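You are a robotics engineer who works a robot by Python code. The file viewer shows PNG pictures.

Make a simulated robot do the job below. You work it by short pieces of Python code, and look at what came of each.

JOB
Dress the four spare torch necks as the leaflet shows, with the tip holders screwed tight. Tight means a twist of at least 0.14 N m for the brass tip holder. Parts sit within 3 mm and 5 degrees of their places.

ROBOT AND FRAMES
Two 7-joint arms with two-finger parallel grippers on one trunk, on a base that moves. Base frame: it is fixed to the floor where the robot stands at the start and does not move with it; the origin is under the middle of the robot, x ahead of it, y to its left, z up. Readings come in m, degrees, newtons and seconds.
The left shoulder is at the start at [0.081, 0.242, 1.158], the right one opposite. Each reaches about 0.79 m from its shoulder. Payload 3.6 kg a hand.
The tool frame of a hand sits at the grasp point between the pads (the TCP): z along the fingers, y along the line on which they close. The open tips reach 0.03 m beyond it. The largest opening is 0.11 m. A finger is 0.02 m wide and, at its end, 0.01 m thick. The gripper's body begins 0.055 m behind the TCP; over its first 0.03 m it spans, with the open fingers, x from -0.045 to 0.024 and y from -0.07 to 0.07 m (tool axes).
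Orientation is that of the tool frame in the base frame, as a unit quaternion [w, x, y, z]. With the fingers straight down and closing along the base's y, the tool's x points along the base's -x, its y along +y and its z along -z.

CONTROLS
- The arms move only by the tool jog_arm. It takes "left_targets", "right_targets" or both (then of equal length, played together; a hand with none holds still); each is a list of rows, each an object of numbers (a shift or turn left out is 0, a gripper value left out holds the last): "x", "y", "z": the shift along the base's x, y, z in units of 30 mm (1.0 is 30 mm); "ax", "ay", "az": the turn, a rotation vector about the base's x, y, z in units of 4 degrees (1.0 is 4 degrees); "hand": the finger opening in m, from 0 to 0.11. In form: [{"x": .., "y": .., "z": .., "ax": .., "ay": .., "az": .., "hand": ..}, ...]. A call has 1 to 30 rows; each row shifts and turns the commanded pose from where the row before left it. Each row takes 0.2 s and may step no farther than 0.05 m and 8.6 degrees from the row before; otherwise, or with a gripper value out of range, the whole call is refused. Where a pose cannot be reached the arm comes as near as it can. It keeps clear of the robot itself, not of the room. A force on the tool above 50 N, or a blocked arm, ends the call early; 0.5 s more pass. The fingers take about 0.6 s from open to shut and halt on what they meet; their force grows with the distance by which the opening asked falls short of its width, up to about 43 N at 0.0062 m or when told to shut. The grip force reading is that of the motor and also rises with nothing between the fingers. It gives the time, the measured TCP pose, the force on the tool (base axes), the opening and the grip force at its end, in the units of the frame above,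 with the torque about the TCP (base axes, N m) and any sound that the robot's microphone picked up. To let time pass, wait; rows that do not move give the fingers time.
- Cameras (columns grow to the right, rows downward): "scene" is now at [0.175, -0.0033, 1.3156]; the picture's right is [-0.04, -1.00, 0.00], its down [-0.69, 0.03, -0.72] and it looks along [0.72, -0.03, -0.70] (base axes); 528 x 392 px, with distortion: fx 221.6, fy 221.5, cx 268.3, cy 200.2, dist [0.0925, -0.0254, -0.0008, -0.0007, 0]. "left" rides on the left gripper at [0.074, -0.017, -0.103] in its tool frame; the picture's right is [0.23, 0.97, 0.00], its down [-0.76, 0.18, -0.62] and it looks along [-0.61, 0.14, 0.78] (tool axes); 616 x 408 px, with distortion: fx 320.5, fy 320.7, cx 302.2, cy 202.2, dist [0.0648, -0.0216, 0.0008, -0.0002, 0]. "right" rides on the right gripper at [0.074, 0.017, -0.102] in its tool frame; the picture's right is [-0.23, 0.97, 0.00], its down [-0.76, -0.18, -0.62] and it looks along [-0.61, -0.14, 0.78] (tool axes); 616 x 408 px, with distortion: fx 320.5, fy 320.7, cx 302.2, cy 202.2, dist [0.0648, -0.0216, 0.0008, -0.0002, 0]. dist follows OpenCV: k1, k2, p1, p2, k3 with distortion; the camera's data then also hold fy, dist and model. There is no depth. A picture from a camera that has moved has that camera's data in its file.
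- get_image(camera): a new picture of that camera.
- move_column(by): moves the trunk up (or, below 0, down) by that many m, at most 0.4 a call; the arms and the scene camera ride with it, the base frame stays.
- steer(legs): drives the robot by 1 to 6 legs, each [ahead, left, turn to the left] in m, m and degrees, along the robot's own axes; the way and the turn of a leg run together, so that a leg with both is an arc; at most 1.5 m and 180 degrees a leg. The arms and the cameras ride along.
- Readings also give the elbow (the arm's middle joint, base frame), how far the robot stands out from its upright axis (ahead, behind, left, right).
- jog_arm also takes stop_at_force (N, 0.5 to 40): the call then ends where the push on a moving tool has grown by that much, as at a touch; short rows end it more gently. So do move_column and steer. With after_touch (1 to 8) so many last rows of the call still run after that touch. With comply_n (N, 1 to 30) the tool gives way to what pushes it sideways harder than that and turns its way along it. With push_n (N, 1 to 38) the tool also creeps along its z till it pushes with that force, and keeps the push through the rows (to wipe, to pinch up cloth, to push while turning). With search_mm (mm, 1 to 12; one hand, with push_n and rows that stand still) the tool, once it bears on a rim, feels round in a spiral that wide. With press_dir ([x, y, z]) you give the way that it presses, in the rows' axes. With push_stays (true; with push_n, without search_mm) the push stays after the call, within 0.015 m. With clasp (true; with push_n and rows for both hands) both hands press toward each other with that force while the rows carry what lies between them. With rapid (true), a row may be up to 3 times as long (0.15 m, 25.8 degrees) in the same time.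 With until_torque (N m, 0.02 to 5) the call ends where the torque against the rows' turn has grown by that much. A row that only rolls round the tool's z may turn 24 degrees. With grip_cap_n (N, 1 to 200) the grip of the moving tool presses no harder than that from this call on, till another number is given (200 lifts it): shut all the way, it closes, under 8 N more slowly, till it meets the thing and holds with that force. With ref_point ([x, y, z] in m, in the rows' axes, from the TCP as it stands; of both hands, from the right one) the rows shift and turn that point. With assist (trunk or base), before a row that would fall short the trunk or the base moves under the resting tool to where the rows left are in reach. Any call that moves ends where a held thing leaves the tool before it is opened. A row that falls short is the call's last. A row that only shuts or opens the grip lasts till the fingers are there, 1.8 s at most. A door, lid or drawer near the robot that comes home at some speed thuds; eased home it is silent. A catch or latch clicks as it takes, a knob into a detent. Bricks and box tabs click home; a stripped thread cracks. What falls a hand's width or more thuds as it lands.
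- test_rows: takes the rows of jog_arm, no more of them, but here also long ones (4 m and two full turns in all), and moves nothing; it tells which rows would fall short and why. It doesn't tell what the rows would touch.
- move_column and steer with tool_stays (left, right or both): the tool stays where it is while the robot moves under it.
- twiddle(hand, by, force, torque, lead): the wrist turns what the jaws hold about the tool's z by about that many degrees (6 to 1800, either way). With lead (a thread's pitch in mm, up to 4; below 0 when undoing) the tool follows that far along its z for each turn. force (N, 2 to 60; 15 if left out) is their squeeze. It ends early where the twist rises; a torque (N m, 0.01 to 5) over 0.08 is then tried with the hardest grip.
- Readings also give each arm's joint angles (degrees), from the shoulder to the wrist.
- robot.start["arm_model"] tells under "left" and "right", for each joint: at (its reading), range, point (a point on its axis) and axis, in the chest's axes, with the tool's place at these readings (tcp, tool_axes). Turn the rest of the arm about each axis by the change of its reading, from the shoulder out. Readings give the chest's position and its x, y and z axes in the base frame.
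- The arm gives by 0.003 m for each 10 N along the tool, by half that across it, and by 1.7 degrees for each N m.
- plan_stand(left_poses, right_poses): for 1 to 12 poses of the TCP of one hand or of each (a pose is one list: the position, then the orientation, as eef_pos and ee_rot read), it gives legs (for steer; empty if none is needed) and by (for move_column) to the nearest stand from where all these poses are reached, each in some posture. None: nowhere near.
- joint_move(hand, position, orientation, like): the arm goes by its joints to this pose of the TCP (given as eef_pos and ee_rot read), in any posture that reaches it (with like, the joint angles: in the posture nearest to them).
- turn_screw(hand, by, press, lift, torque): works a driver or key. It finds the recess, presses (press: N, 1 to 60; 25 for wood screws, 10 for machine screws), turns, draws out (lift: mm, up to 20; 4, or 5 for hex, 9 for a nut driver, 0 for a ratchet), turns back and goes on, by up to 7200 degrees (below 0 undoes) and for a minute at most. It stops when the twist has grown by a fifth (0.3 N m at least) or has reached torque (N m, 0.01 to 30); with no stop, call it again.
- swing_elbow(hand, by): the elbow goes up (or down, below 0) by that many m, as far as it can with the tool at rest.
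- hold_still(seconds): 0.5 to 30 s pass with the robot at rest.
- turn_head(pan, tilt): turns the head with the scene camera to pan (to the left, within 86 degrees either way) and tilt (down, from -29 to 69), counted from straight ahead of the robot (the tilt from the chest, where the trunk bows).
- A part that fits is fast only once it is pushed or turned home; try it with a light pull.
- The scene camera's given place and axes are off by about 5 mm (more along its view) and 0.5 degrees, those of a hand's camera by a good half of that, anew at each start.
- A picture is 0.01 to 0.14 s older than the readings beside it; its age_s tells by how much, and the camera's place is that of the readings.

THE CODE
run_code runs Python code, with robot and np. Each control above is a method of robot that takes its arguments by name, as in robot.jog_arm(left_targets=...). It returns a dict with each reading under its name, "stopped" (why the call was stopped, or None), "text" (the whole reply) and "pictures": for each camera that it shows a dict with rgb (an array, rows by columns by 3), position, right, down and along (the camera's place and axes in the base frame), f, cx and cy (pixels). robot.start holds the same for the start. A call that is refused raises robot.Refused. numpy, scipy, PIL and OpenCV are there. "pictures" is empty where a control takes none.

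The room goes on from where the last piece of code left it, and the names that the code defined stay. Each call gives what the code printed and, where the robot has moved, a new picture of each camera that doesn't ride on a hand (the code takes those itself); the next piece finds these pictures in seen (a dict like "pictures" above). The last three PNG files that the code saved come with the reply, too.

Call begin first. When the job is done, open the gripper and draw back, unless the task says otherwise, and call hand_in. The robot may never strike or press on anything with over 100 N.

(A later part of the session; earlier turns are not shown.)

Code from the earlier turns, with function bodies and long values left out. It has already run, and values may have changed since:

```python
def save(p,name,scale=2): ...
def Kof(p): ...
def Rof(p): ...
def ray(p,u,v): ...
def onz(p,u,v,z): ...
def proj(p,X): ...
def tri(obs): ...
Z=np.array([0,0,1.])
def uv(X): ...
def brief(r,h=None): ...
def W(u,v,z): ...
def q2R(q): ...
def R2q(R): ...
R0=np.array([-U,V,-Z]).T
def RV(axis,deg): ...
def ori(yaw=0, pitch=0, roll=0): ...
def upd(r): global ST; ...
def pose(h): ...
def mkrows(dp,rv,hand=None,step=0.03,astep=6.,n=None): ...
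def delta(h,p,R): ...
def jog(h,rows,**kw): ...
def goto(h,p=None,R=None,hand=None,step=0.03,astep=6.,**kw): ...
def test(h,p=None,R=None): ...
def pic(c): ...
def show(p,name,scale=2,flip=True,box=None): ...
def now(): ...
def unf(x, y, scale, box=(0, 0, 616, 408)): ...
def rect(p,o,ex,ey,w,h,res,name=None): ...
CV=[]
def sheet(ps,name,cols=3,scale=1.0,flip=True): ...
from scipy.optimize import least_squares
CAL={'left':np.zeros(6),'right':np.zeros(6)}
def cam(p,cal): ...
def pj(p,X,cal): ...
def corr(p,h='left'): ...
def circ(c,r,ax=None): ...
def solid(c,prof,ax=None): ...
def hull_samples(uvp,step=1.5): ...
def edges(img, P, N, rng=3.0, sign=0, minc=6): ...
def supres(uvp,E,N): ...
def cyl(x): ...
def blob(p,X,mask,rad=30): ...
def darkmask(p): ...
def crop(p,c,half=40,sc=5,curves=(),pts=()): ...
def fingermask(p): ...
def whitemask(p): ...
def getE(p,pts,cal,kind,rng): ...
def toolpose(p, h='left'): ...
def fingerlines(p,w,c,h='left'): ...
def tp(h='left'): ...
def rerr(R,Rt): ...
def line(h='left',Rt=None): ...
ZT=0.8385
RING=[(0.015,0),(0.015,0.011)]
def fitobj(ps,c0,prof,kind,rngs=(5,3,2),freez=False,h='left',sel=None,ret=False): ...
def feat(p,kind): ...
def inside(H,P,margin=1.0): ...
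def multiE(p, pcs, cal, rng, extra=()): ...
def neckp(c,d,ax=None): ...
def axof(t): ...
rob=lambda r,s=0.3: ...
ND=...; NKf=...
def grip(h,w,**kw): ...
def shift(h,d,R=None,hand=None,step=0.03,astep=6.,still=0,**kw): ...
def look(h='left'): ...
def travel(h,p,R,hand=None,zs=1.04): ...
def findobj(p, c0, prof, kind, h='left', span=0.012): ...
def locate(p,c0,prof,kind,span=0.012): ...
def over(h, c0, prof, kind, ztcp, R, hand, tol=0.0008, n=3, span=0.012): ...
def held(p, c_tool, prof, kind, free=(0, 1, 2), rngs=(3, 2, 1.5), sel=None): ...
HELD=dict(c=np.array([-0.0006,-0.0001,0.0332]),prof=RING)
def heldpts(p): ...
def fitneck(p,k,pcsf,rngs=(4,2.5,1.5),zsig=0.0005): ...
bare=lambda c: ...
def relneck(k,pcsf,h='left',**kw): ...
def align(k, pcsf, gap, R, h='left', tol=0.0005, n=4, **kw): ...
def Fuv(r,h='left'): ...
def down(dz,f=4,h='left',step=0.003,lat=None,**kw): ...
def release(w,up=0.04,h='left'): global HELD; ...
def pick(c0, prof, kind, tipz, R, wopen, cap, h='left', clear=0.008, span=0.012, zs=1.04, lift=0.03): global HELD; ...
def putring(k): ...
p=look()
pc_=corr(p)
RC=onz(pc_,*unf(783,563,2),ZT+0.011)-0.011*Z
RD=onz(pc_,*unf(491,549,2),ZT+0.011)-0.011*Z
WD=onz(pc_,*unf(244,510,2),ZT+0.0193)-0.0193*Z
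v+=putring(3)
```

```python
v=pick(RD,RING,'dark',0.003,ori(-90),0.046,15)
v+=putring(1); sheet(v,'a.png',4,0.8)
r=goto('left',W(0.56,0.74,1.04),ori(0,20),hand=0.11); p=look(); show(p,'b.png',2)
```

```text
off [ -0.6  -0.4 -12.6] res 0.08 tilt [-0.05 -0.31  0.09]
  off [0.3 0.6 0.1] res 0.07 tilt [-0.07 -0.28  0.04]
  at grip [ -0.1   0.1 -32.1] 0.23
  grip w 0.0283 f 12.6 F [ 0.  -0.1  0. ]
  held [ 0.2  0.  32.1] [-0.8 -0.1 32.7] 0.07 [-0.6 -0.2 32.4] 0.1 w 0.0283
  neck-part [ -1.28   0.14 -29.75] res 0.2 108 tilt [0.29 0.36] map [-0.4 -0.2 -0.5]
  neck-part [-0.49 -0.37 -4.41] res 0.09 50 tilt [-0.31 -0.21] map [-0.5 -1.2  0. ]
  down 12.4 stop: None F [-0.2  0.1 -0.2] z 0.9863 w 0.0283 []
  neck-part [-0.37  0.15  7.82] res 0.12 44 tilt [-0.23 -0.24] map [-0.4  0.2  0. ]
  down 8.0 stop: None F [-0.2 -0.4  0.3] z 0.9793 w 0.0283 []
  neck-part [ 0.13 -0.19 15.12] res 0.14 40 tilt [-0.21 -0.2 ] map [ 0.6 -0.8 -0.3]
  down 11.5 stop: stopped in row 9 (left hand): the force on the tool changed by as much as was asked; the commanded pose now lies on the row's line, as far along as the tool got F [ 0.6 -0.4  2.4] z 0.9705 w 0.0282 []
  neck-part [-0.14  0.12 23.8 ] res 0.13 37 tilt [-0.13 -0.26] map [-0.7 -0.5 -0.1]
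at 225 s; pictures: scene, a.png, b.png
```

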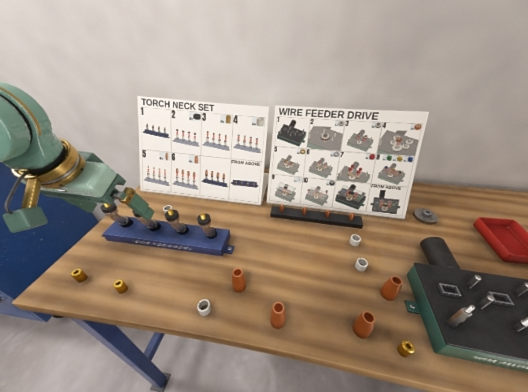

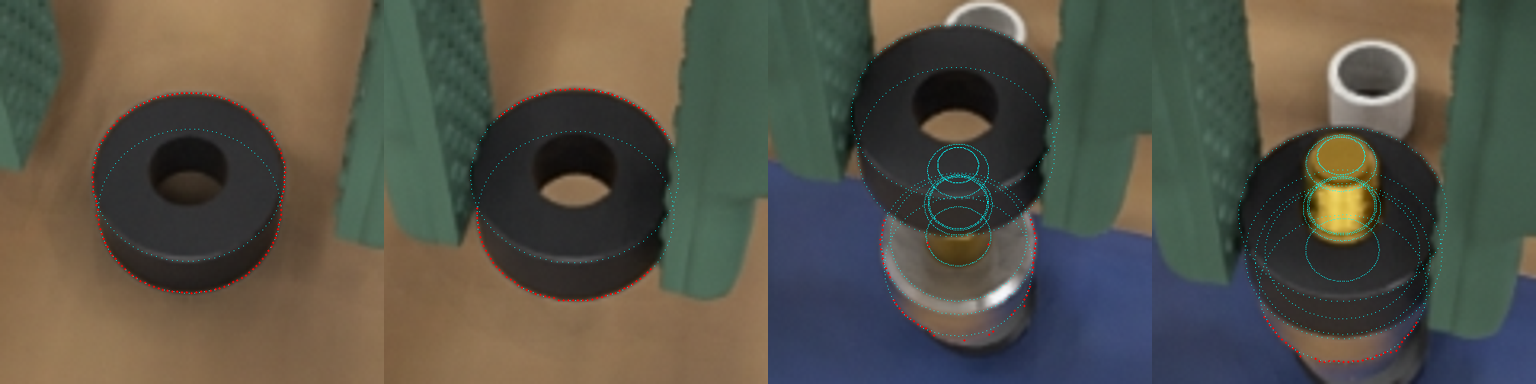

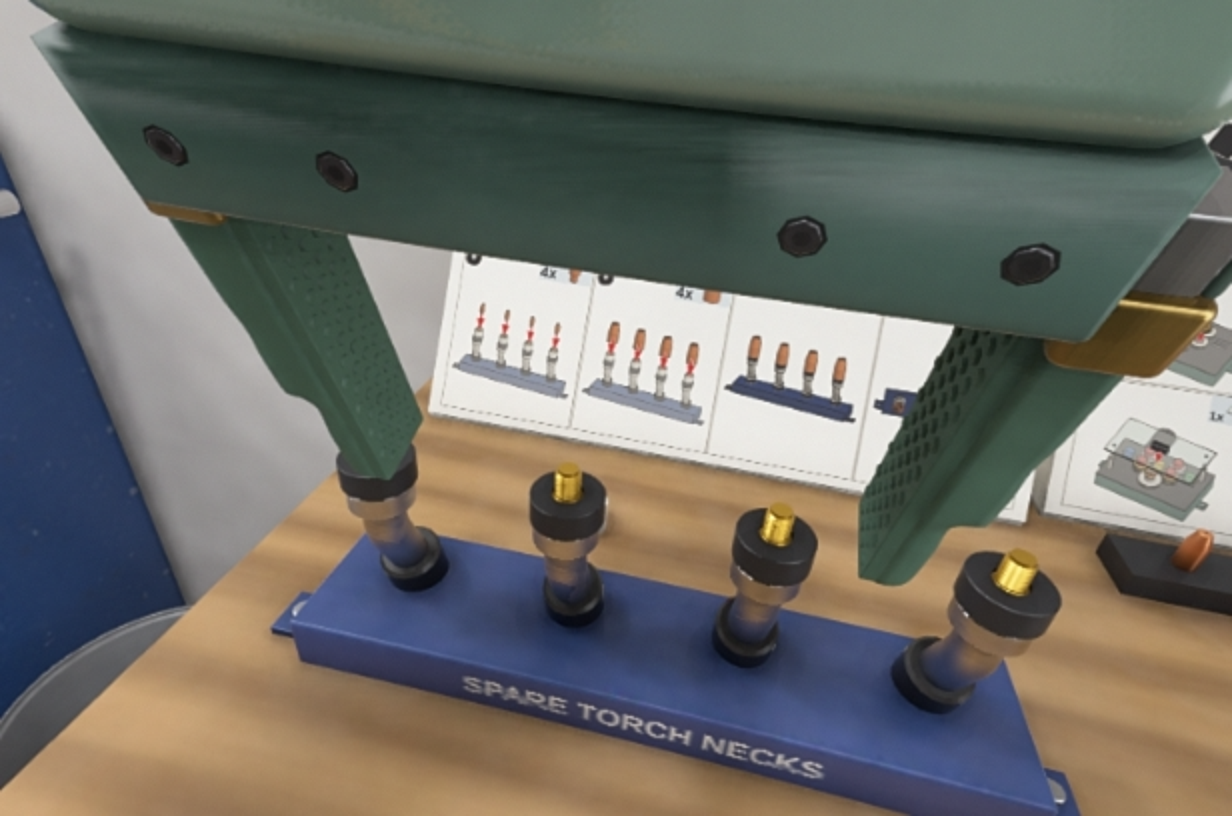

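```python
X,e=tri([(corr(CV[13]),*unf(94/0.75,205/0.75,1)),(corr(CV[19]),*unf((1095-924)/0.75,(538-306)/0.75,1)),(corr(CV[2]),*unf(1556-1232,182,1))]); print(uv(X),e)
def bundle(views,c0,d0,mk,rngs=(4,3,2,1.5),minfrac=0.55,fixz=True,dsig=0.003):
    c=np.array(c0,float); d=np.array(d0,float); nu=np.zeros((len(views),3)); cal=CAL['left']
    for rng in rngs:
        obs=[]
        for i,p in enumerate(views):
            g=multiE(p,mk(c,d),cal+np.r_[nu[i],0,0,0],rng)
            if g and min(a[3] for a in g)>minfrac: obs.append((i,g))
        def unpack(y): return np.r_[y[:2],c0[2] if fixz else y[2]],y[3:3+len(d)],y[3+len(d):].reshape(-1,3)
        def res(y):
            cc,dd,n=unpack(y); pc=mk(cc,dd)
            r=np.concatenate([supres(pj(views[i],pc[j][0],cal+np.r_[n[i],0,0,0]),E,N) for i,g in obs for j,E,N,_ in g])
            return np.concatenate([rob(r,0.5)/0.6,n.ravel()/0.0005,(dd-d0)/dsig,[(y[2]-c0[2])/0.01]])
        s=least_squares(res,np.r_[c,d,nu.ravel()],x_scale=0.001,max_nfev=10); c,d,nu=unpack(s.x)
    print(len(obs),uv(c),d*1000,np.std(s.fun))
    vis=[crop(views[i],pj(views[i],mk(c,d)[0][0].mean(0),cal)[0],36,6,[pj(views[i],q[0],cal+np.r_[nu[i],0,0,0]) for q in mk(c,d)],[a[1] for a in g]) for i,g in obs]
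    return c,d,vis
mkh=lambda c,d:[(solid(c,[(d[0],0),(d[0],d[1]-d[2]),(d[0]-d[2],d[1])]),'col',[])]
BB,dB,vis=bundle(CV,np.r_[X[:2],ZT],[0.0085,X[2]-ZT,0.001],mkh); sheet(vis[:12],'a.png',4)
```

```text
[0.4972 0.7554 0.866 ] [0.0005593463661401811, 0.0005979753476666872, 0.00010030756303688528]
13 [0.4968 0.7571 0.8385] [ 9.4167 22.5572  1.2893] 0.5364678398611039
at 225 s; pictures: a.png
```

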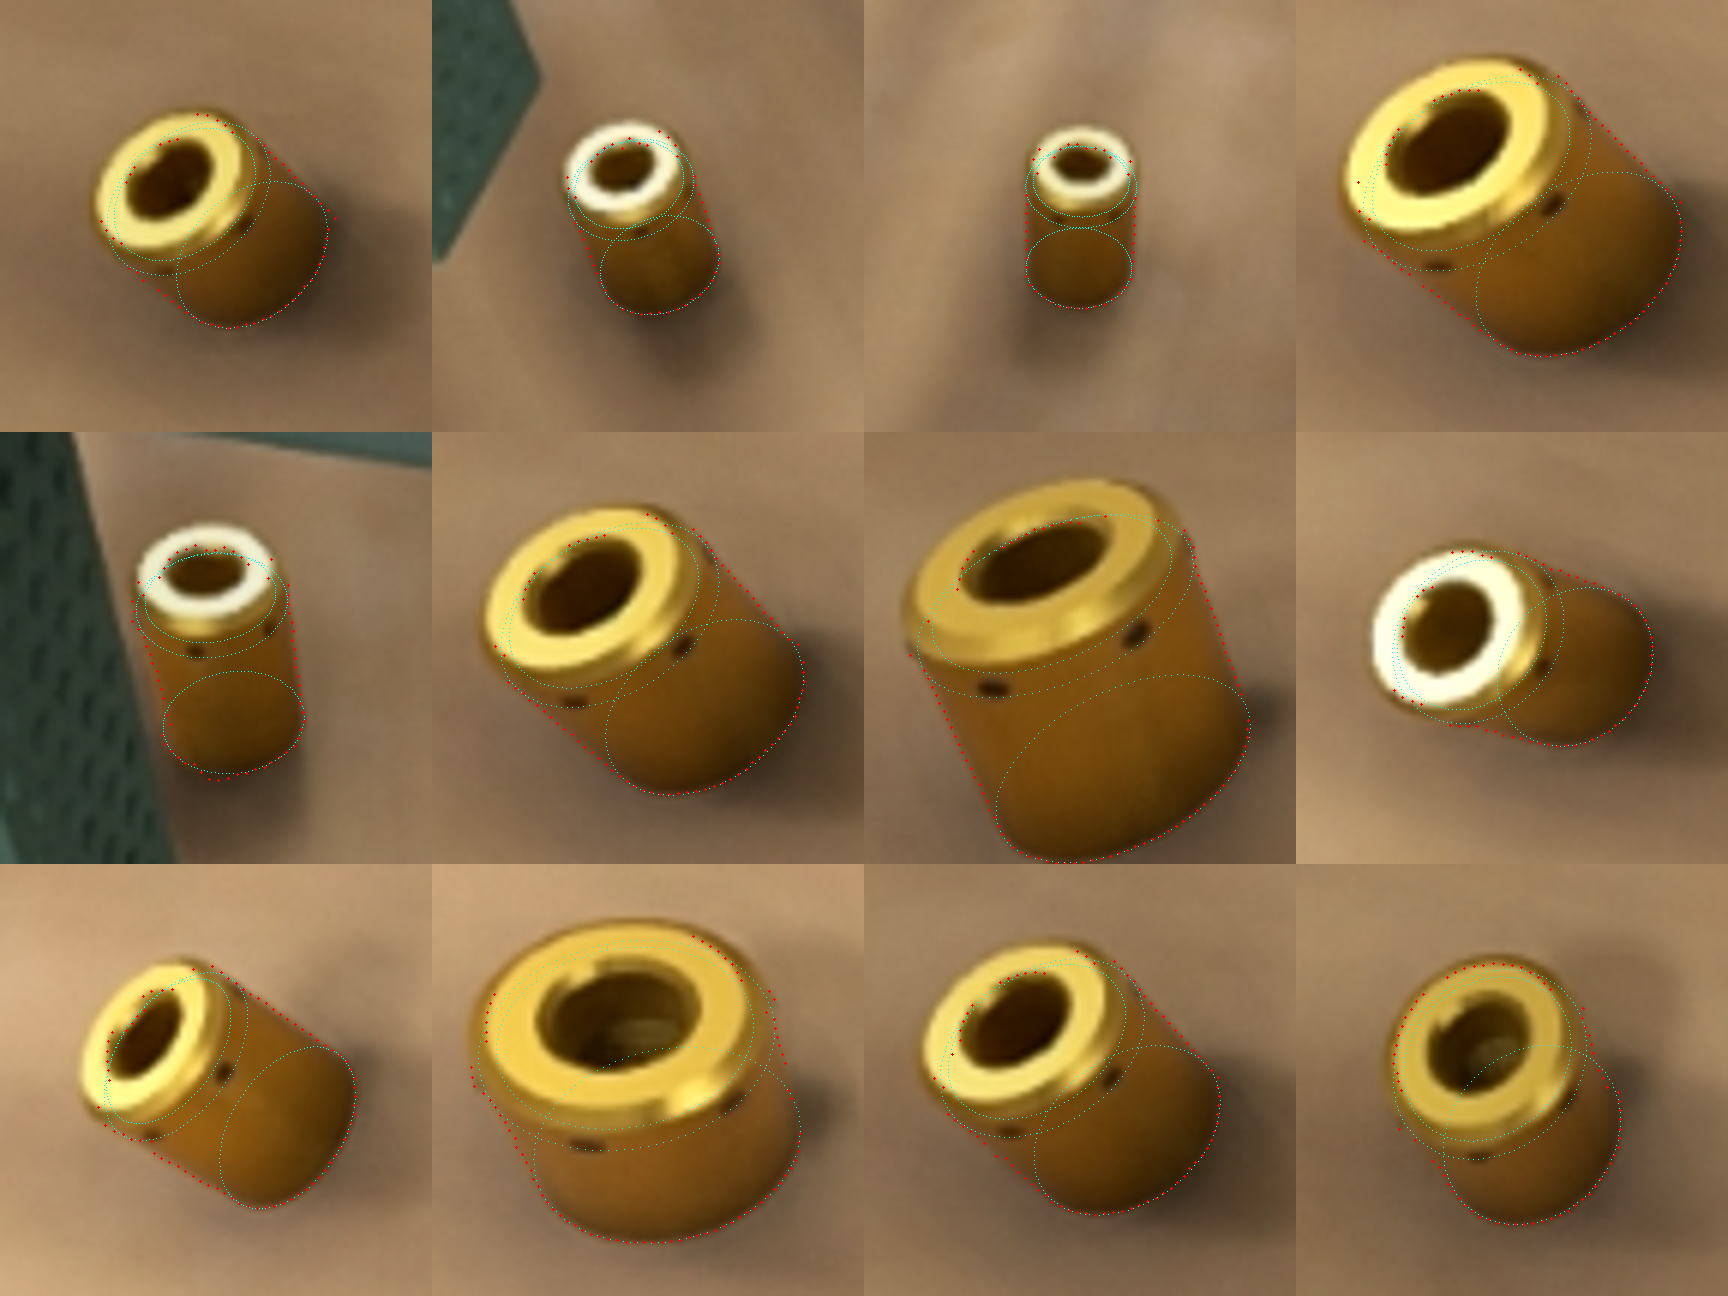

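```python
_feat0=feat
def feat(p,kind):
    if kind=='sat':
        if 'f_sat' not in p:
            a=p['rgb'].astype(float); p['f_sat']=(200*(a[...,0]+a[...,1]-2*a[...,2])/(a.sum(2)+30),-1)
        return p['f_sat']
    if kind=='brass':
        if 'f_brass' not in p:
            a=p['rgb'].astype(float); s=200*(a[...,0]+a[...,1]-2*a[...,2])/(a.sum(2)+30)
            p['f_brass']=(np.maximum(s,0)+1.0*np.clip(a[...,1]-170,0,None),-1)
        return p['f_brass']
    return _feat0(p,kind)
mkh=lambda c,d:[(solid(c,[(d[0],0),(d[0],d[1]-d[2]),(d[0]-d[2],d[1])]),'brass',[])]
BB,dB,vis=bundle(CV,BB,[0.0094,0.027,0.0012],mkh,rngs=(3,2,1.5)); sheet(vis[:12],'a.png',4,0.8)
```

```text
13 [0.4967 0.7571 0.8385] [ 9.1887 28.9128  3.5732] 0.4826339263258595
at 225 s; pictures: a.png
```

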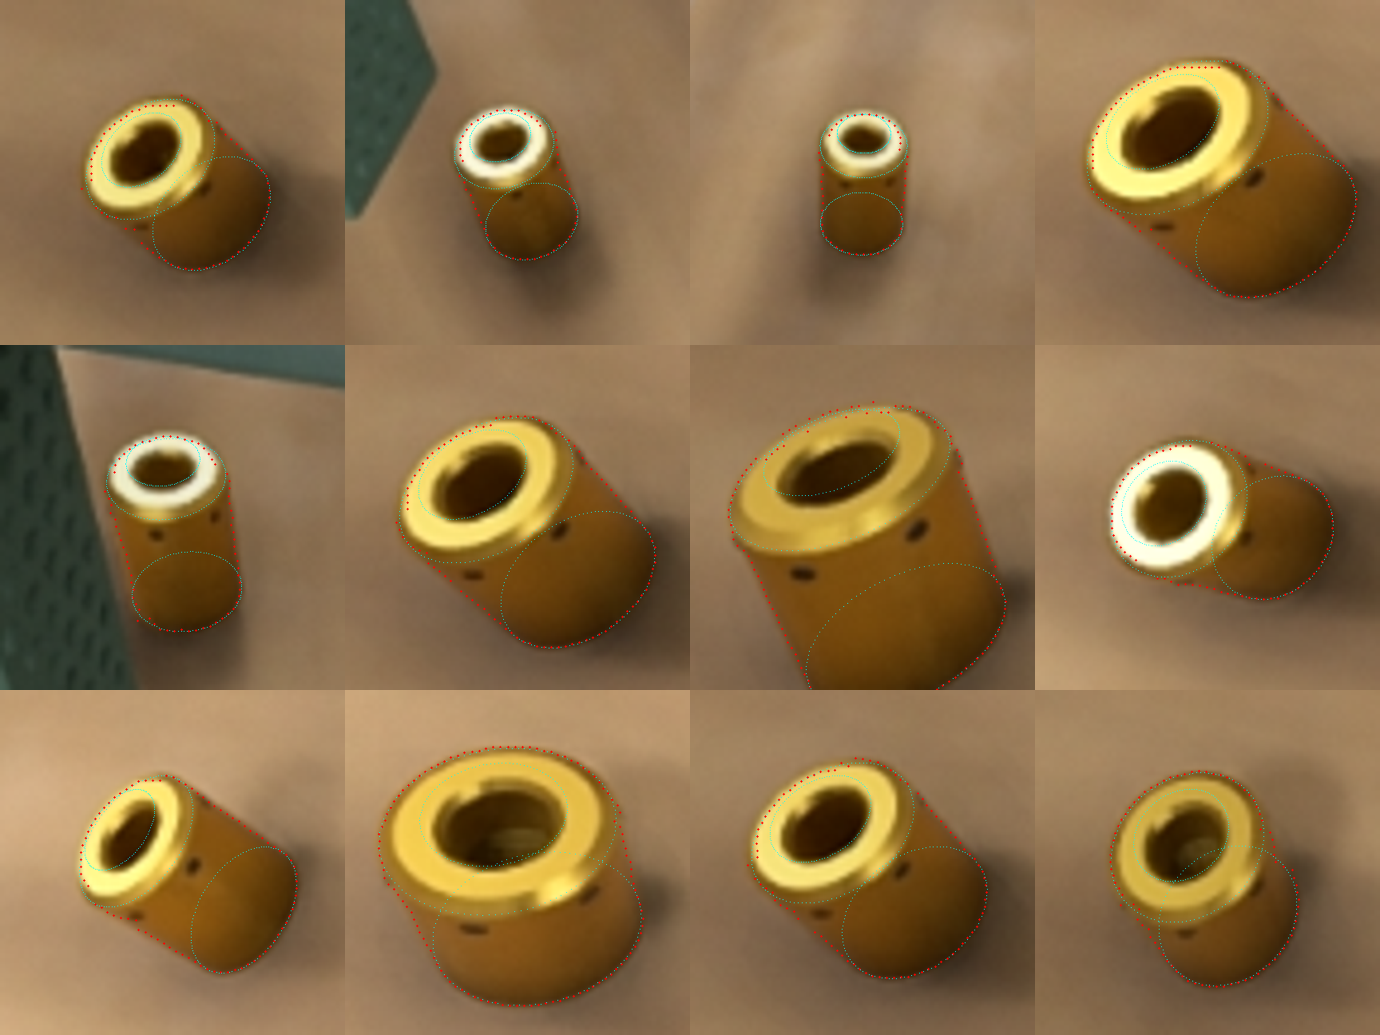

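```python
HOLD=[(0.0092,0),(0.0092,0.0257),(0.0077,0.0272)]
v=pick(BB,HOLD,'brass',0.009,ori(0),0.04,20); sheet(v,'a.png',2)
```

```text
off [  2.    2.2 -12.3] res 0.11 tilt [-0.17  0.38  0.18]
  off [-1.2  0.7  0.2] res 0.1 tilt [ 0.09 -0.02  0.23]
  off [ 0.1 -0.7 -0. ] res 0.14 tilt [0.13 0.01 0.14]
  at grip [ -0.2  -1.1 -38.2] 0.18
  grip w 0.0185 f 18.0 F [-0.1  0.4  0.3]
  held [ 0.2  0.  38.2] [ 0.3 -0.3 39.2] 0.12 [ 0.6 -0.4 38.7] 0.13 w 0.0185
at 235 s; pictures: scene, a.png
```

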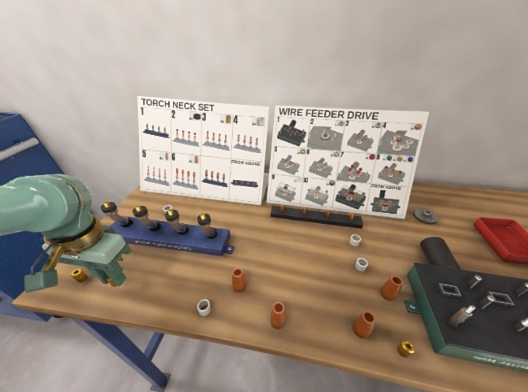

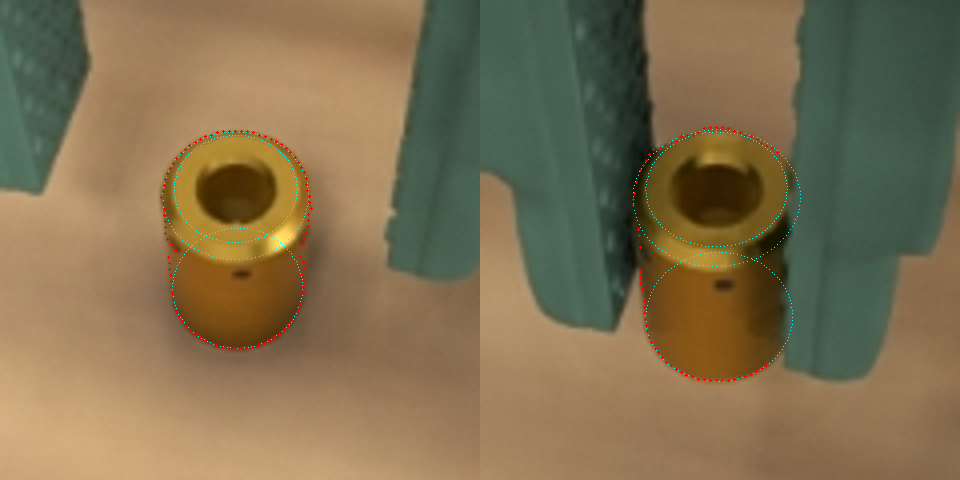

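```python
ROFF=np.zeros((4,3))
def ringed(c,off):
    rt,ch,h1,rb,h2,rf,chf,hf=ND
    return [(solid(c,[(rt-ch,0),(rt,-ch),(rt,-h1)]),'yellow',[]),
            (solid(c+off,[(0.015,-h2),(0.015,-h2+0.011)]),'col',[0])]
def ringoff(k,h='left'):
    p=look(h); cal=CAL[h]; c=NKf[k]+Z*p['dz']; z0=c[2]; off=np.zeros(3); ex=[pj(p,heldpts(p),cal)] if HELD else []
    c,e,n=fitneck(p,k,lambda c:ringed(c,off))
    for rng in (2,1.5):
        g=multiE(p,ringed(c,off),cal,rng,ex)
        def res(y):
            pc=ringed(y[:3],np.r_[y[3:],0]); r=np.concatenate([supres(pj(p,pc[j][0],cal),E,N) for j,E,N,_ in g]); return np.r_[rob(r,0.5)/0.8,(y[2]-z0)/0.0005]
        s=least_squares(res,np.r_[c,off[:2]],x_scale=0.001); c=s.x[:3]; off=np.r_[s.x[3:],0]
    ROFF[k]=off; print('  ring offset',(uv(off)*1000).round(2),[len(a[1]) for a in g],np.median(np.abs(s.fun)).round(2))
    return crop(p,pj(p,c-0.008*Z,cal)[0],60,4,[pj(p,q[0],cal) for q in ringed(c,off)]+ex,[a[1] for a in g])
k=2
travel('left',NKf[k]+Z*(HELD['c'][2]+0.028),ori())
v0=ringoff(k); mk=lambda c:ringed(c,ROFF[k])
d,p=align(k,mk,0.003,ori(),tol=0.0004,n=6); sheet([v0,p['vis']],'a.png',2)
```

```text
ring offset [ 0.73 -0.36  0.  ] [39, 91] 0.16
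  neck-part [  0.23   0.8  -28.88] res 0.13 130 tilt [ 0.14 -0.37] map [-0.8  0.4 -0.2]
  neck-part [ 0.36  0.47 -3.15] res 0.15 79 tilt [ 0.2  -0.31] map [ 0.3  0.3 -0.3]
  neck-part [-0.57 -0.66 -1.75] res 0.16 81 tilt [ 0.07 -0.32] map [-0.   0.2 -1.1]
  neck-part [-1.15 -0.8  -2.13] res 0.15 86 tilt [ 0.07 -0.32] map [-0.1  0.1 -1.2]
  neck-part [ 0.34 -0.32 -3.06] res 0.13 79 tilt [ 0.14 -0.39] map [-1.2 -0.3  0.3]
  neck-part [ 0.93 -0.32 -3.17] res 0.14 73 tilt [-0.08  0.13] map [-1.5 -1.   0.1]
  neck-part [-0.06  1.41 -3.54] res 0.15 77 tilt [0.06 0.19] map [-1.  -0.6 -0.1]
at 242 s; pictures: scene, a.png
```

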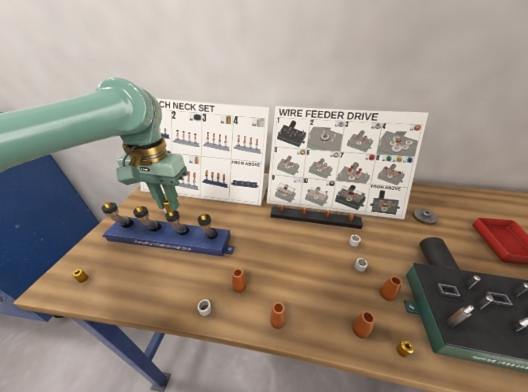

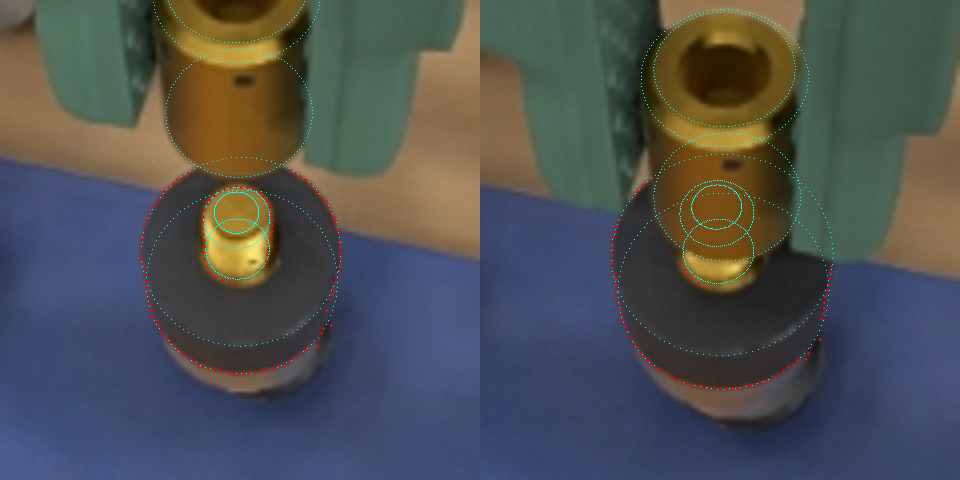

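```python
def ringed(c,off):
    rt,ch,h1,rb,h2,rf,chf,hf=ND
    return [(solid(c,[(rt-ch,0),(rt,-ch),(rt,-h1)]),'yellow',[2]),
            (solid(c+off,[(0.015,-h2),(0.015,-h2+0.011)]),'col',[0]),
            (solid(c,[(rb,-h1),(rb,-h1-0.001)]),None,[])]
def align(k,pcsf,gap,R,h='left',tol=0.0005,n=6,**kw):
    for i in range(n+1):
        d,p=relneck(k,pcsf,h,**kw); m=d+gap*Z
        if (np.hypot(*m[:2])<tol and abs(m[2])<0.002) or i==n: break
        if abs(m[2])<0.002: m[2]=0; m*=0.6
        r=shift(h,m,R if np.linalg.norm(rerr(p['R'],R)[:2])>0.45 else None,stop_at_force=5)
        if r['stopped']: brief(r,h); raise RuntimeError('touch')
    return d,p
shift('left',0.024*Z)
v0=ringoff(k)
d,p=align(k,mk,0.003,ori()); sheet([v0,p['vis']],'a.png',2)
```

```text
ring offset [ 0.47 -0.2   0.  ] [12, 88] 0.18
  neck-part [  0.57   1.78 -27.22] res 0.13 100 tilt [0.04 0.1 ] map [-0.3 -0.2 -0. ]
  neck-part [-0.51 -0.8  -3.85] res 0.13 72 tilt [0.09 0.18] map [ 0.3  0.5 -0.4]
  neck-part [-0.34 -0.67 -3.88] res 0.12 71 tilt [0.09 0.19] map [ 0.4  0.7 -0.4]
  neck-part [-0.13  0.52 -3.11] res 0.12 72 tilt [0.05 0.14] map [-0.1 -0.6 -0.8]
  neck-part [-0.07  0.5  -3.1 ] res 0.12 73 tilt [0.03 0.16] map [-0.1 -0.6 -0.9]
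  neck-part [ 0.41 -0.39 -2.02] res 0.1 69 tilt [0.06 0.18] map [ 0.3  0.8 -0.1]
  neck-part [ 0.06 -0.42 -2.31] res 0.14 73 tilt [0.07 0.22] map [ 0.4  0.8 -0.1]
at 247 s; pictures: scene, a.png
```

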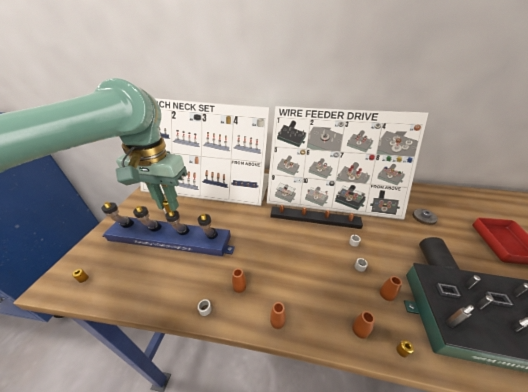

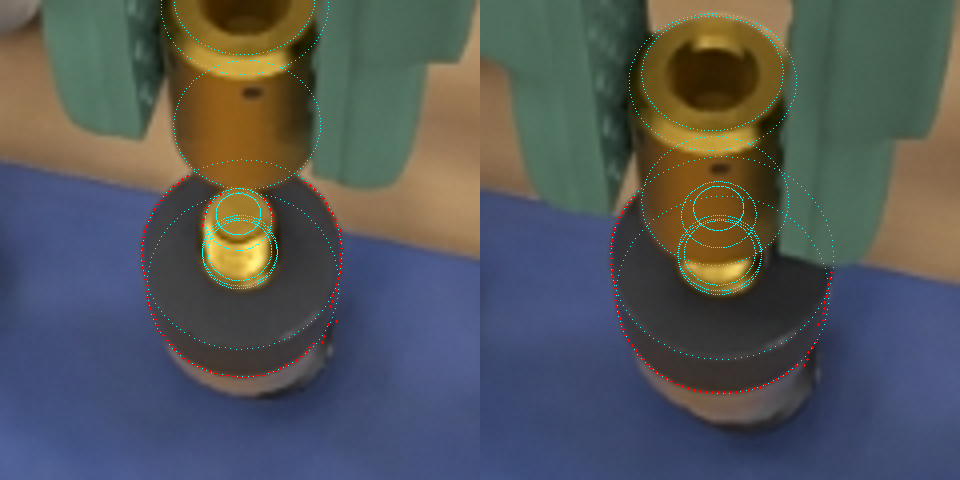

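```python
r=down(0.014,f=4,step=0.001); d,p=relneck(k,mk); v1=p['vis']; print(r['left_ft_torque'])
print(held(p,HELD['c'],HOLD,'brass'))
sheet([v1,p['vis']],'a.png',2)
```

```text
down 14.0 stop: stopped in row 12 (left hand): the force on the tool changed by as much as was asked; the commanded pose now lies on the row's line, as far along as the tool got F [-0.3  0.1  0.8] z 0.9937 w 0.0185 []
  neck-part [0.35 0.04 6.42] res 0.11 54 tilt [0.05 0.26] map [ 0.  -1.5  0.1]
[0.01, 0.04, 0.0]
(array([ 0.0014, -0.0004,  0.0387]), np.float64(0.16102273735710648))
at 250 s; pictures: scene, a.png
```

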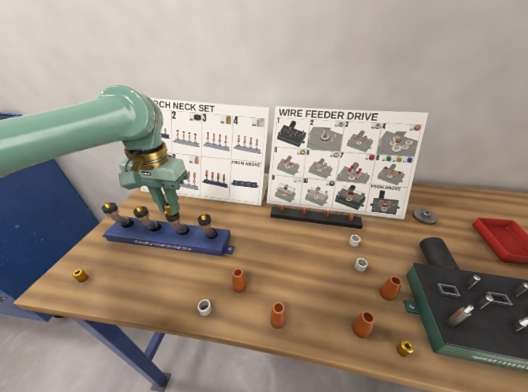

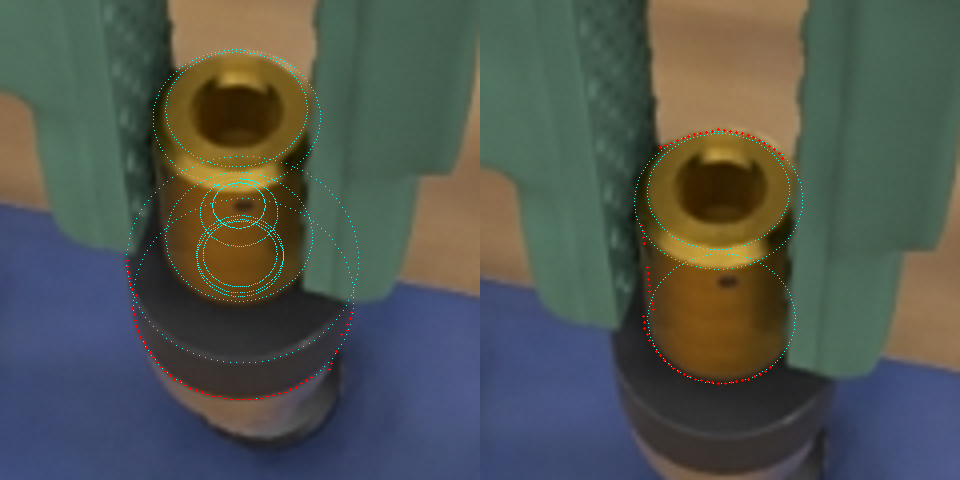

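```python
def extra(r): return ' | '.join(l for l in r['text'].split('\n') if not l.startswith(('clock','left_','right_','trunk travel','robot x','stands out','chest','head pan')))
r=upd(robot.twiddle(hand='left',by=360,force=15,torque=0.2,lead=1.5)); brief(r,'left')
p=look(); print(rerr(p['R'],R0)); print(held(p,HELD['c'],HOLD,'brass')); v2=p['vis']
d,p=relneck(k,mk)
sheet([v2,p['vis']],'a.png',2)
```

```text
t=266.3 stop=None
 left: pos=[0.8557 0.3942 0.9933] q=[ 0.004  0.981 -0.196 -0.002] F=[ 0.5 -0.3  0.5] T=[ 0.02 -0.03 -0.02] w=0.0299 gf=0.1 J=[82.5, 51.4, -61.7, 95.0, 129.9, -133.1, -91.6]
 fingers rolled: 360.0 | strokes: 3
[  0.2321   0.8436 179.93  ]
(array([ 0.0016, -0.0005,  0.0397]), np.float64(0.41981787700552786))
  neck-part [-0.4   0.05  7.71] res 0.11 78 tilt [0.23 0.84] map [-0.2 -0.2 -0.8]
at 266 s; pictures: scene, a.png
```

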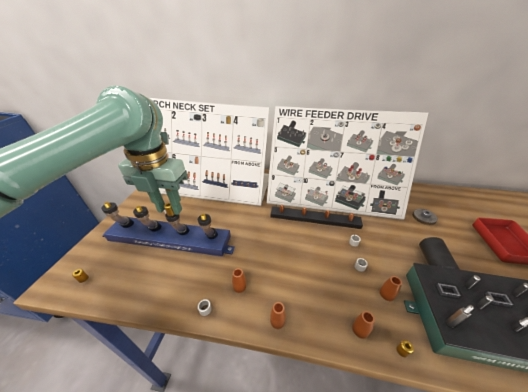

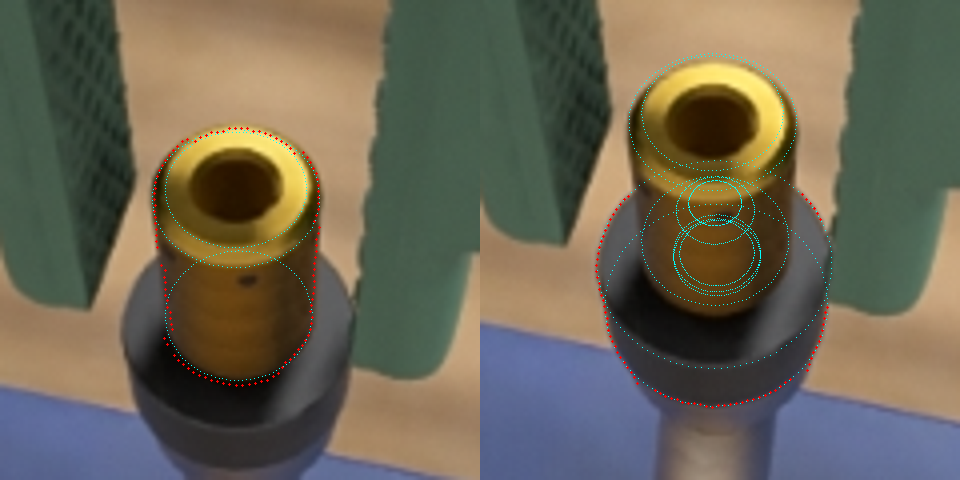

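```python
HELD={}
def stackfit(p,k,mk2,dep0,rngs=(4,2.5,1.5)):
    # mk2(c,dep) -> pieces; fits the neck's place and the part's depth
    h=p['h']; cal=CAL[h]; c=NKf[k]+Z*p['dz']; z0=c[2]; dep=dep0
    for rng in rngs:
        g=multiE(p,mk2(c,dep),cal,rng)
        def res(y):
            pc=mk2(y[:3],y[3]); r=np.concatenate([supres(pj(p,pc[j][0],cal),E,N) for j,E,N,_ in g]); return np.r_[rob(r,0.5)/0.8,(y[2]-z0)/0.0005]
        s=least_squares(res,np.r_[c,dep],x_scale=0.001); c=s.x[:3]; dep=s.x[3]
    p['vis']=crop(p,pj(p,c,cal)[0],60,4,[pj(p,q[0],cal) for q in mk2(c,dep)],[a[1] for a in g])
    print('  depth',round(dep*1000,2),'res',np.median(np.abs(s.fun)).round(2),[len(a[1]) for a in g],'neck-tip',(uv(c-p['t']-0.03*p['R'][:,2])*1000).round(1),'tilt',rerr(p['R'],R0).round(1))
    return c,dep
def mkHR(k):
    return lambda c,dep:[(solid(c-dep*Z,HOLD),'brass',[]),(solid(c+ROFF[k],[(0.015,-ND[4]),(0.015,-ND[4]+0.011)]),'col',[0])]
c,dep=stackfit(p,k,mkHR(k),0.009); sheet([p['vis']],'a.png',1)
```

```text
depth 10.32 res 0.19 [89, 80] neck-tip [ 0.2  0.3 -0.9] tilt [  0.2   0.8 179.9]
at 266 s; pictures: a.png
```

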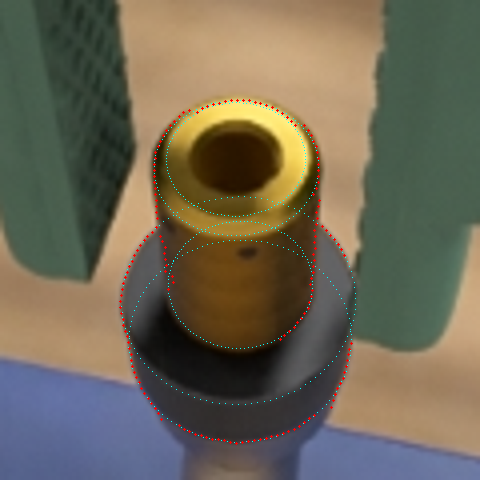

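```python
r=upd(robot.twiddle(hand='left',by=120,force=15,torque=0.2,lead=2.5)); brief(r,'left')
p=look(); c,dep=stackfit(p,k,mkHR(k),dep+0.001); sheet([p['vis']],'a.png',1)
```

```text
t=278.8 stop=None
 left: pos=[0.8554 0.3938 0.9916] q=[ 0.001  0.751 -0.66  -0.003] F=[0.7 0.  0.9] T=[ 0.   -0.01 -0.02] w=0.0297 gf=0.1 J=[77.5, 49.3, -54.7, 94.7, 130.8, -140.0, -147.7]
 fingers rolled: 120.0 | strokes: 2
  depth 11.19 res 0.26 [94, 81] neck-tip [ 0.2 -0.8  0.4] tilt [  0.2   0.3 119.9]
at 279 s; pictures: scene, a.png
```

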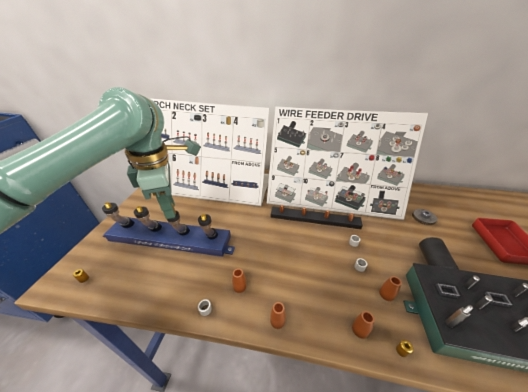

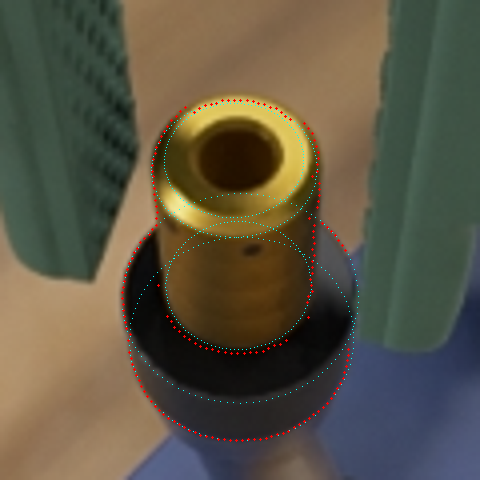

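```python
r=upd(robot.twiddle(hand='left',by=400,force=15,torque=0.2,lead=2.0)); brief(r,'left')
p=look(); c,dep=stackfit(p,k,mkHR(k),dep+0.001); sheet([p['vis']],'a.png',1)
```

```text
t=311.9 stop=None
 left: pos=[0.8544 0.3934 0.9901] q=[ 0.001  0.879  0.478 -0.007] F=[ 0.5 -0.2  0.6] T=[-0.02  0.   -0.04] w=0.029 gf=0.1 J=[96.8, 54.1, -83.1, 94.6, 128.2, -116.1, -21.6]
 fingers rolled: 400.0 | strokes: 4
  depth 11.45 res 0.43 [98, 80] neck-tip [-0.4  0.1  1.3] tilt [  -0.7   -0.5 -100.3]
at 312 s; pictures: scene, a.png
```

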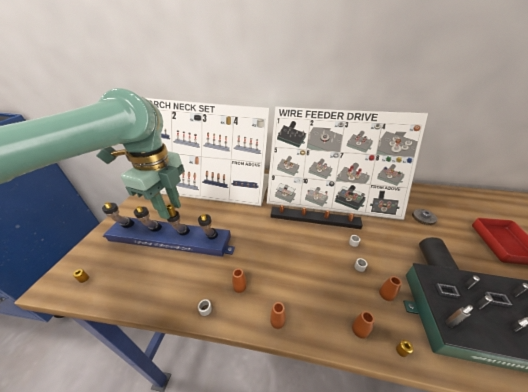

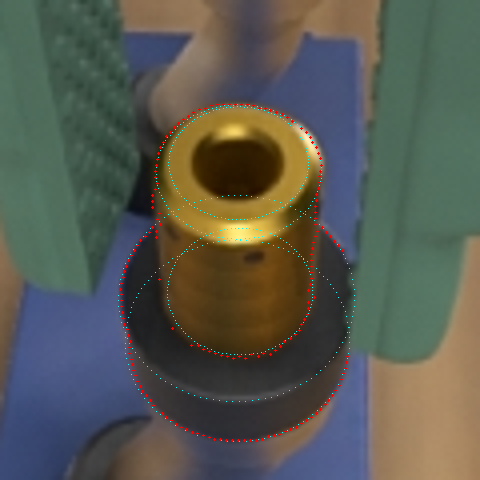

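```python
def roll(h,deg,per=2.,still=3,**kw):
    n=max(1,int(np.ceil(abs(deg)/per))); rows=[dict(az=-deg/n/4)]*n+[dict(x=0.)]*still
    return jog(h,rows,**kw)
def yawof(h='left'): return rerr(pose(h)[1],R0)[2]
def tq(h='left',n=4):
    T=[now()[h+'_ft_torque'] for i in range(n)]; return np.mean(T,0)
def cen(c,p,R=None):
    # centre the open fingers on the axis through c
    d=(c-p['t'])*[1,1,0]; return shift('left',d,R)
cen(c,p,ori(-100))
r=grip('left',0.0,grip_cap_n=40); brief(r,'left'); print(tq())
for i in range(3):
    r=roll('left',8,per=1.,until_torque=0.15); print(round(yawof(),1),r['stopped'],r['left_ft_torque'],Fuv(r),extra(r))
    if r['stopped']: break
```

```text
t=312.9 stop=None
 left: pos=[0.8552 0.3935 0.9902] q=[0.003 0.878 0.479 0.002] F=[ 0.3 -1.7  1.1] T=[-0.03  0.03  0.03] w=0.0174 gf=43.3 J=[96.9, 54.3, -83.1, 95.4, 127.3, -115.9, -21.1]
 left joints allow a turn about the tool's z of: [180.0, -220.0]
[ 0.0025  0.105  -0.    ]
-107.9 None [0.01, -0.02, 0.0] [2.3 0.7 1.7] left joints allow a turn about the tool's z of: [170.0, -220.0]
-115.7 None [0.0, -0.01, 0.02] [2.3 1.5 2.4] left joints allow a turn about the tool's z of: [160.0, -230.0]
-124.2 None [0.01, -0.01, 0.0] [-2.2 -0.2 -0.1] left joints allow a turn about the tool's z of: [150.0, -230.0]
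at 322 s; pictures: scene
```

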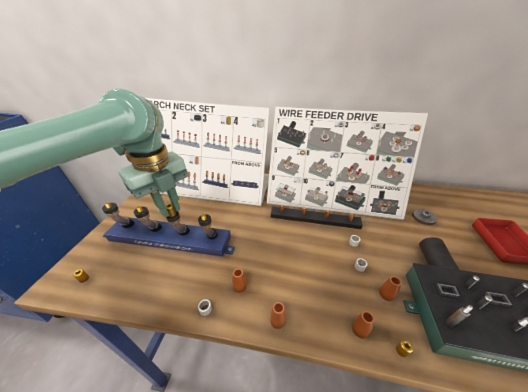

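```python
r=upd(robot.twiddle(hand='left',by=540,force=15,torque=0.2,lead=1.25)); brief(r,'left')
p=look(); c,dep=stackfit(p,k,mkHR(k),dep+0.001); sheet([p['vis']],'a.png',1)
```

```text
t=358.0 stop=None
 left: pos=[0.8539 0.3934 0.9913] q=[0.004 0.958 0.286 0.006] F=[ 0.3 -1.2  0.5] T=[ 0.01 -0.02 -0.03] w=0.0286 gf=0.0 J=[94.1, 54.2, -79.1, 95.9, 126.9, -118.5, -43.5]
 fingers rolled: 540.0 | strokes: 5
  depth 13.1 res 0.34 [109, 79] neck-tip [-0.3  0.2  0.3] tilt [   1.    -0.4 -124.3]
at 358 s; pictures: scene, a.png
```

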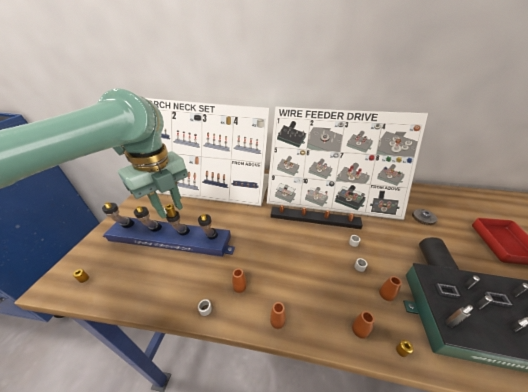

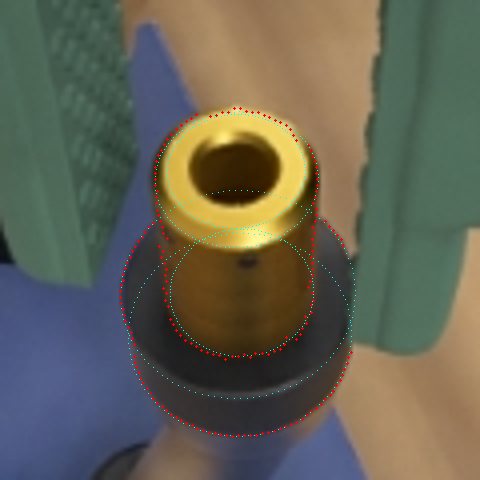

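```python
r=upd(robot.twiddle(hand='left',by=360,force=15,torque=0.2,lead=1.25)); brief(r,'left')
p=look(); c,dep=stackfit(p,k,mkHR(k),dep); sheet([p['vis']],'a.png',1)
```

```text
t=386.0 stop=None
 left: pos=[0.8546 0.3941 0.9925] q=[0.004 0.959 0.284 0.006] F=[-0.3 -0.8  0.1] T=[ 0.    0.   -0.02] w=0.0291 gf=0.1 J=[93.9, 54.2, -78.7, 96.0, 126.9, -118.7, -43.5]
 fingers rolled: 360.0 | strokes: 4
  depth 13.12 res 0.35 [105, 78] neck-tip [-0.2  0.2 -0.9] tilt [   1.1   -0.4 -124.5]
at 386 s; pictures: scene, a.png
```

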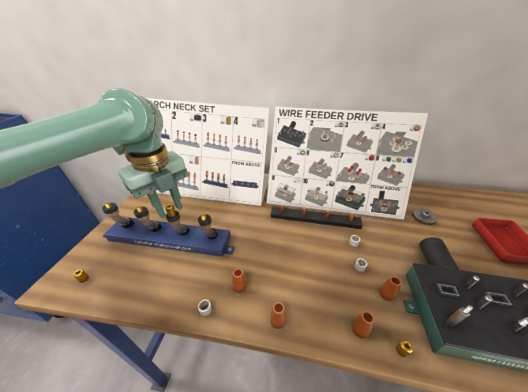

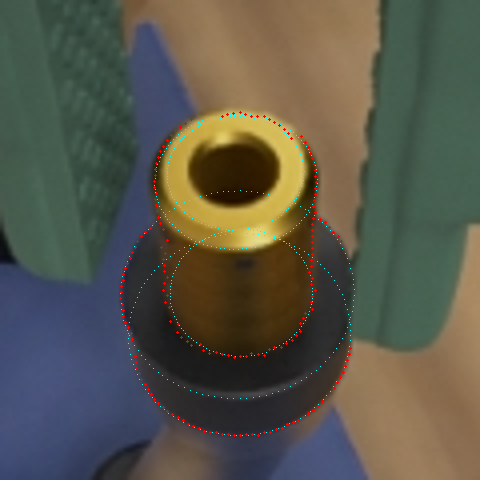

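```python
cen(c,p,ori(-124))
r=grip('left',0.0,grip_cap_n=40); brief(r,'left'); print(tq())
p=look(); c,dep=stackfit(p,k,mkHR(k),dep); v=[p['vis']]
for i in range(5):
    r=roll('left',3,per=0.5,until_torque=0.17); T=tq(n=3); print(round(yawof(),1),r['stopped'],r['left_ft_torque'],T,Fuv(r))
    if r['stopped'] or abs(T[2])>0.15: break
p=look(); c,dep=stackfit(p,k,mkHR(k),dep); v+=[p['vis']]; sheet(v,'a.png',2)
```

```text
t=387.2 stop=None
 left: pos=[0.8545 0.3938 0.9926] q=[0.002 0.959 0.282 0.002] F=[0.5 0.3 0.4] T=[-0.02 -0.05 -0.02] w=0.0174 gf=43.0 J=[94.1, 54.0, -78.9, 95.5, 127.6, -119.2, -43.4]
 left joints allow a turn about the tool's z of: [150.0, -230.0]
[-0.     -0.025  -0.0325]
  depth 13.45 res 0.24 [52, 61] neck-tip [-0.1  0.8 -0.3] tilt [   0.5   -0.2 -124.5]
-127.0 None [-0.04, 0.0, 0.08] [-0.0333  0.0233  0.0433] [-1.6  0.4  1.4]
-130.1 None [0.0, 0.01, 0.06] [-0.0167  0.0033  0.04  ] [-2.5  0.2 -0.2]
-133.2 None [-0.02, 0.02, 0.07] [ 0.01   -0.01    0.0667] [-2.1 -0.   1.2]
-136.2 None [-0.04, -0.04, 0.05] [-0.01   -0.03    0.0833] [0.8 3.8 2.1]
-139.3 None [-0.05, -0.03, 0.08] [-0.0267 -0.02    0.06  ] [1.7 1.  1.7]
  depth 13.29 res 0.3 [61, 60] neck-tip [-0.2  0.2 -0.9] tilt [   0.4   -0.2 -139.4]
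at 412 s; pictures: scene, a.png
```

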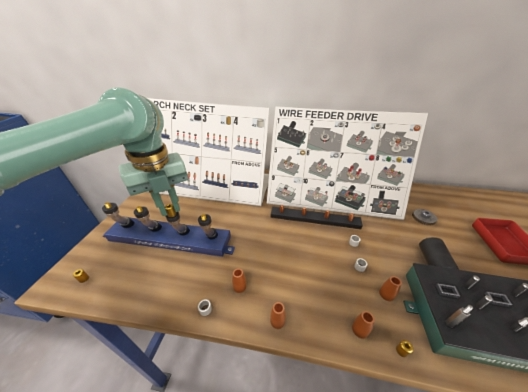

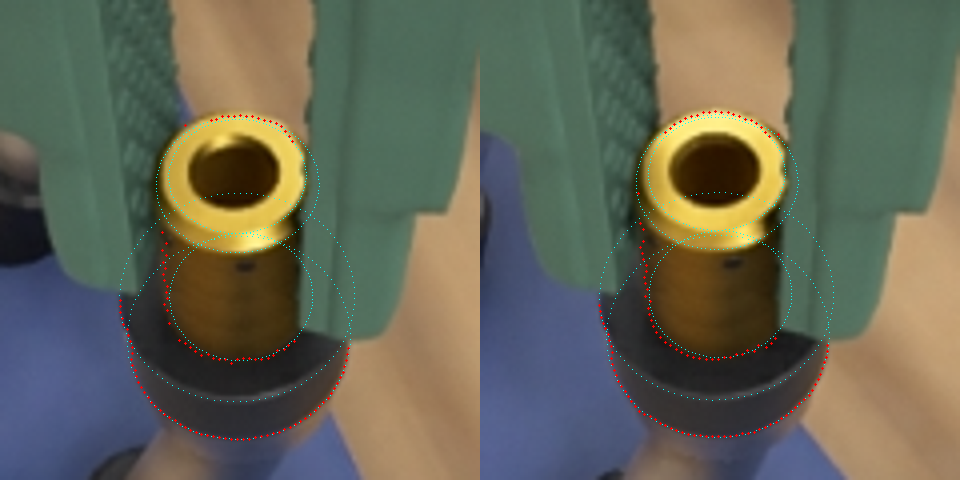

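```python
v=[]
for i in range(6):
    r=roll('left',6,per=1.0,still=0,until_torque=0.14); p=look(); c,dep=stackfit(p,k,mkHR(k),dep,rngs=(2,1.5)); v+=[crop(p,pj(p,c+0.006*Z,CAL['left'])[0],30,8)]
    T=tq(n=2); print(round(yawof(),1),r['stopped'],r['left_ft_torque'],T,Fuv(r),extra(r))
    if r['stopped'] or abs(T[2])>0.16: break
sheet(v,'a.png',3)
```

```text
depth 13.89 res 0.23 [60, 61] neck-tip [-0.1  0.3 -0.5] tilt [   0.2   -0.2 -140. ]
-139.8 stopped in row 3 (left hand): the torque grew by the amount asked; the commanded pose is now the measured one [0.02, 0.02, -0.06] [ 0.025  0.025 -0.045] [-1.2  1.1  1.6] left joints allow a turn about the tool's z of: [140.0, -260.0] | stopped in row 3 (left hand): the torque grew by the amount asked; the commanded pose is now the measured one
at 414 s; pictures: scene, a.png
```

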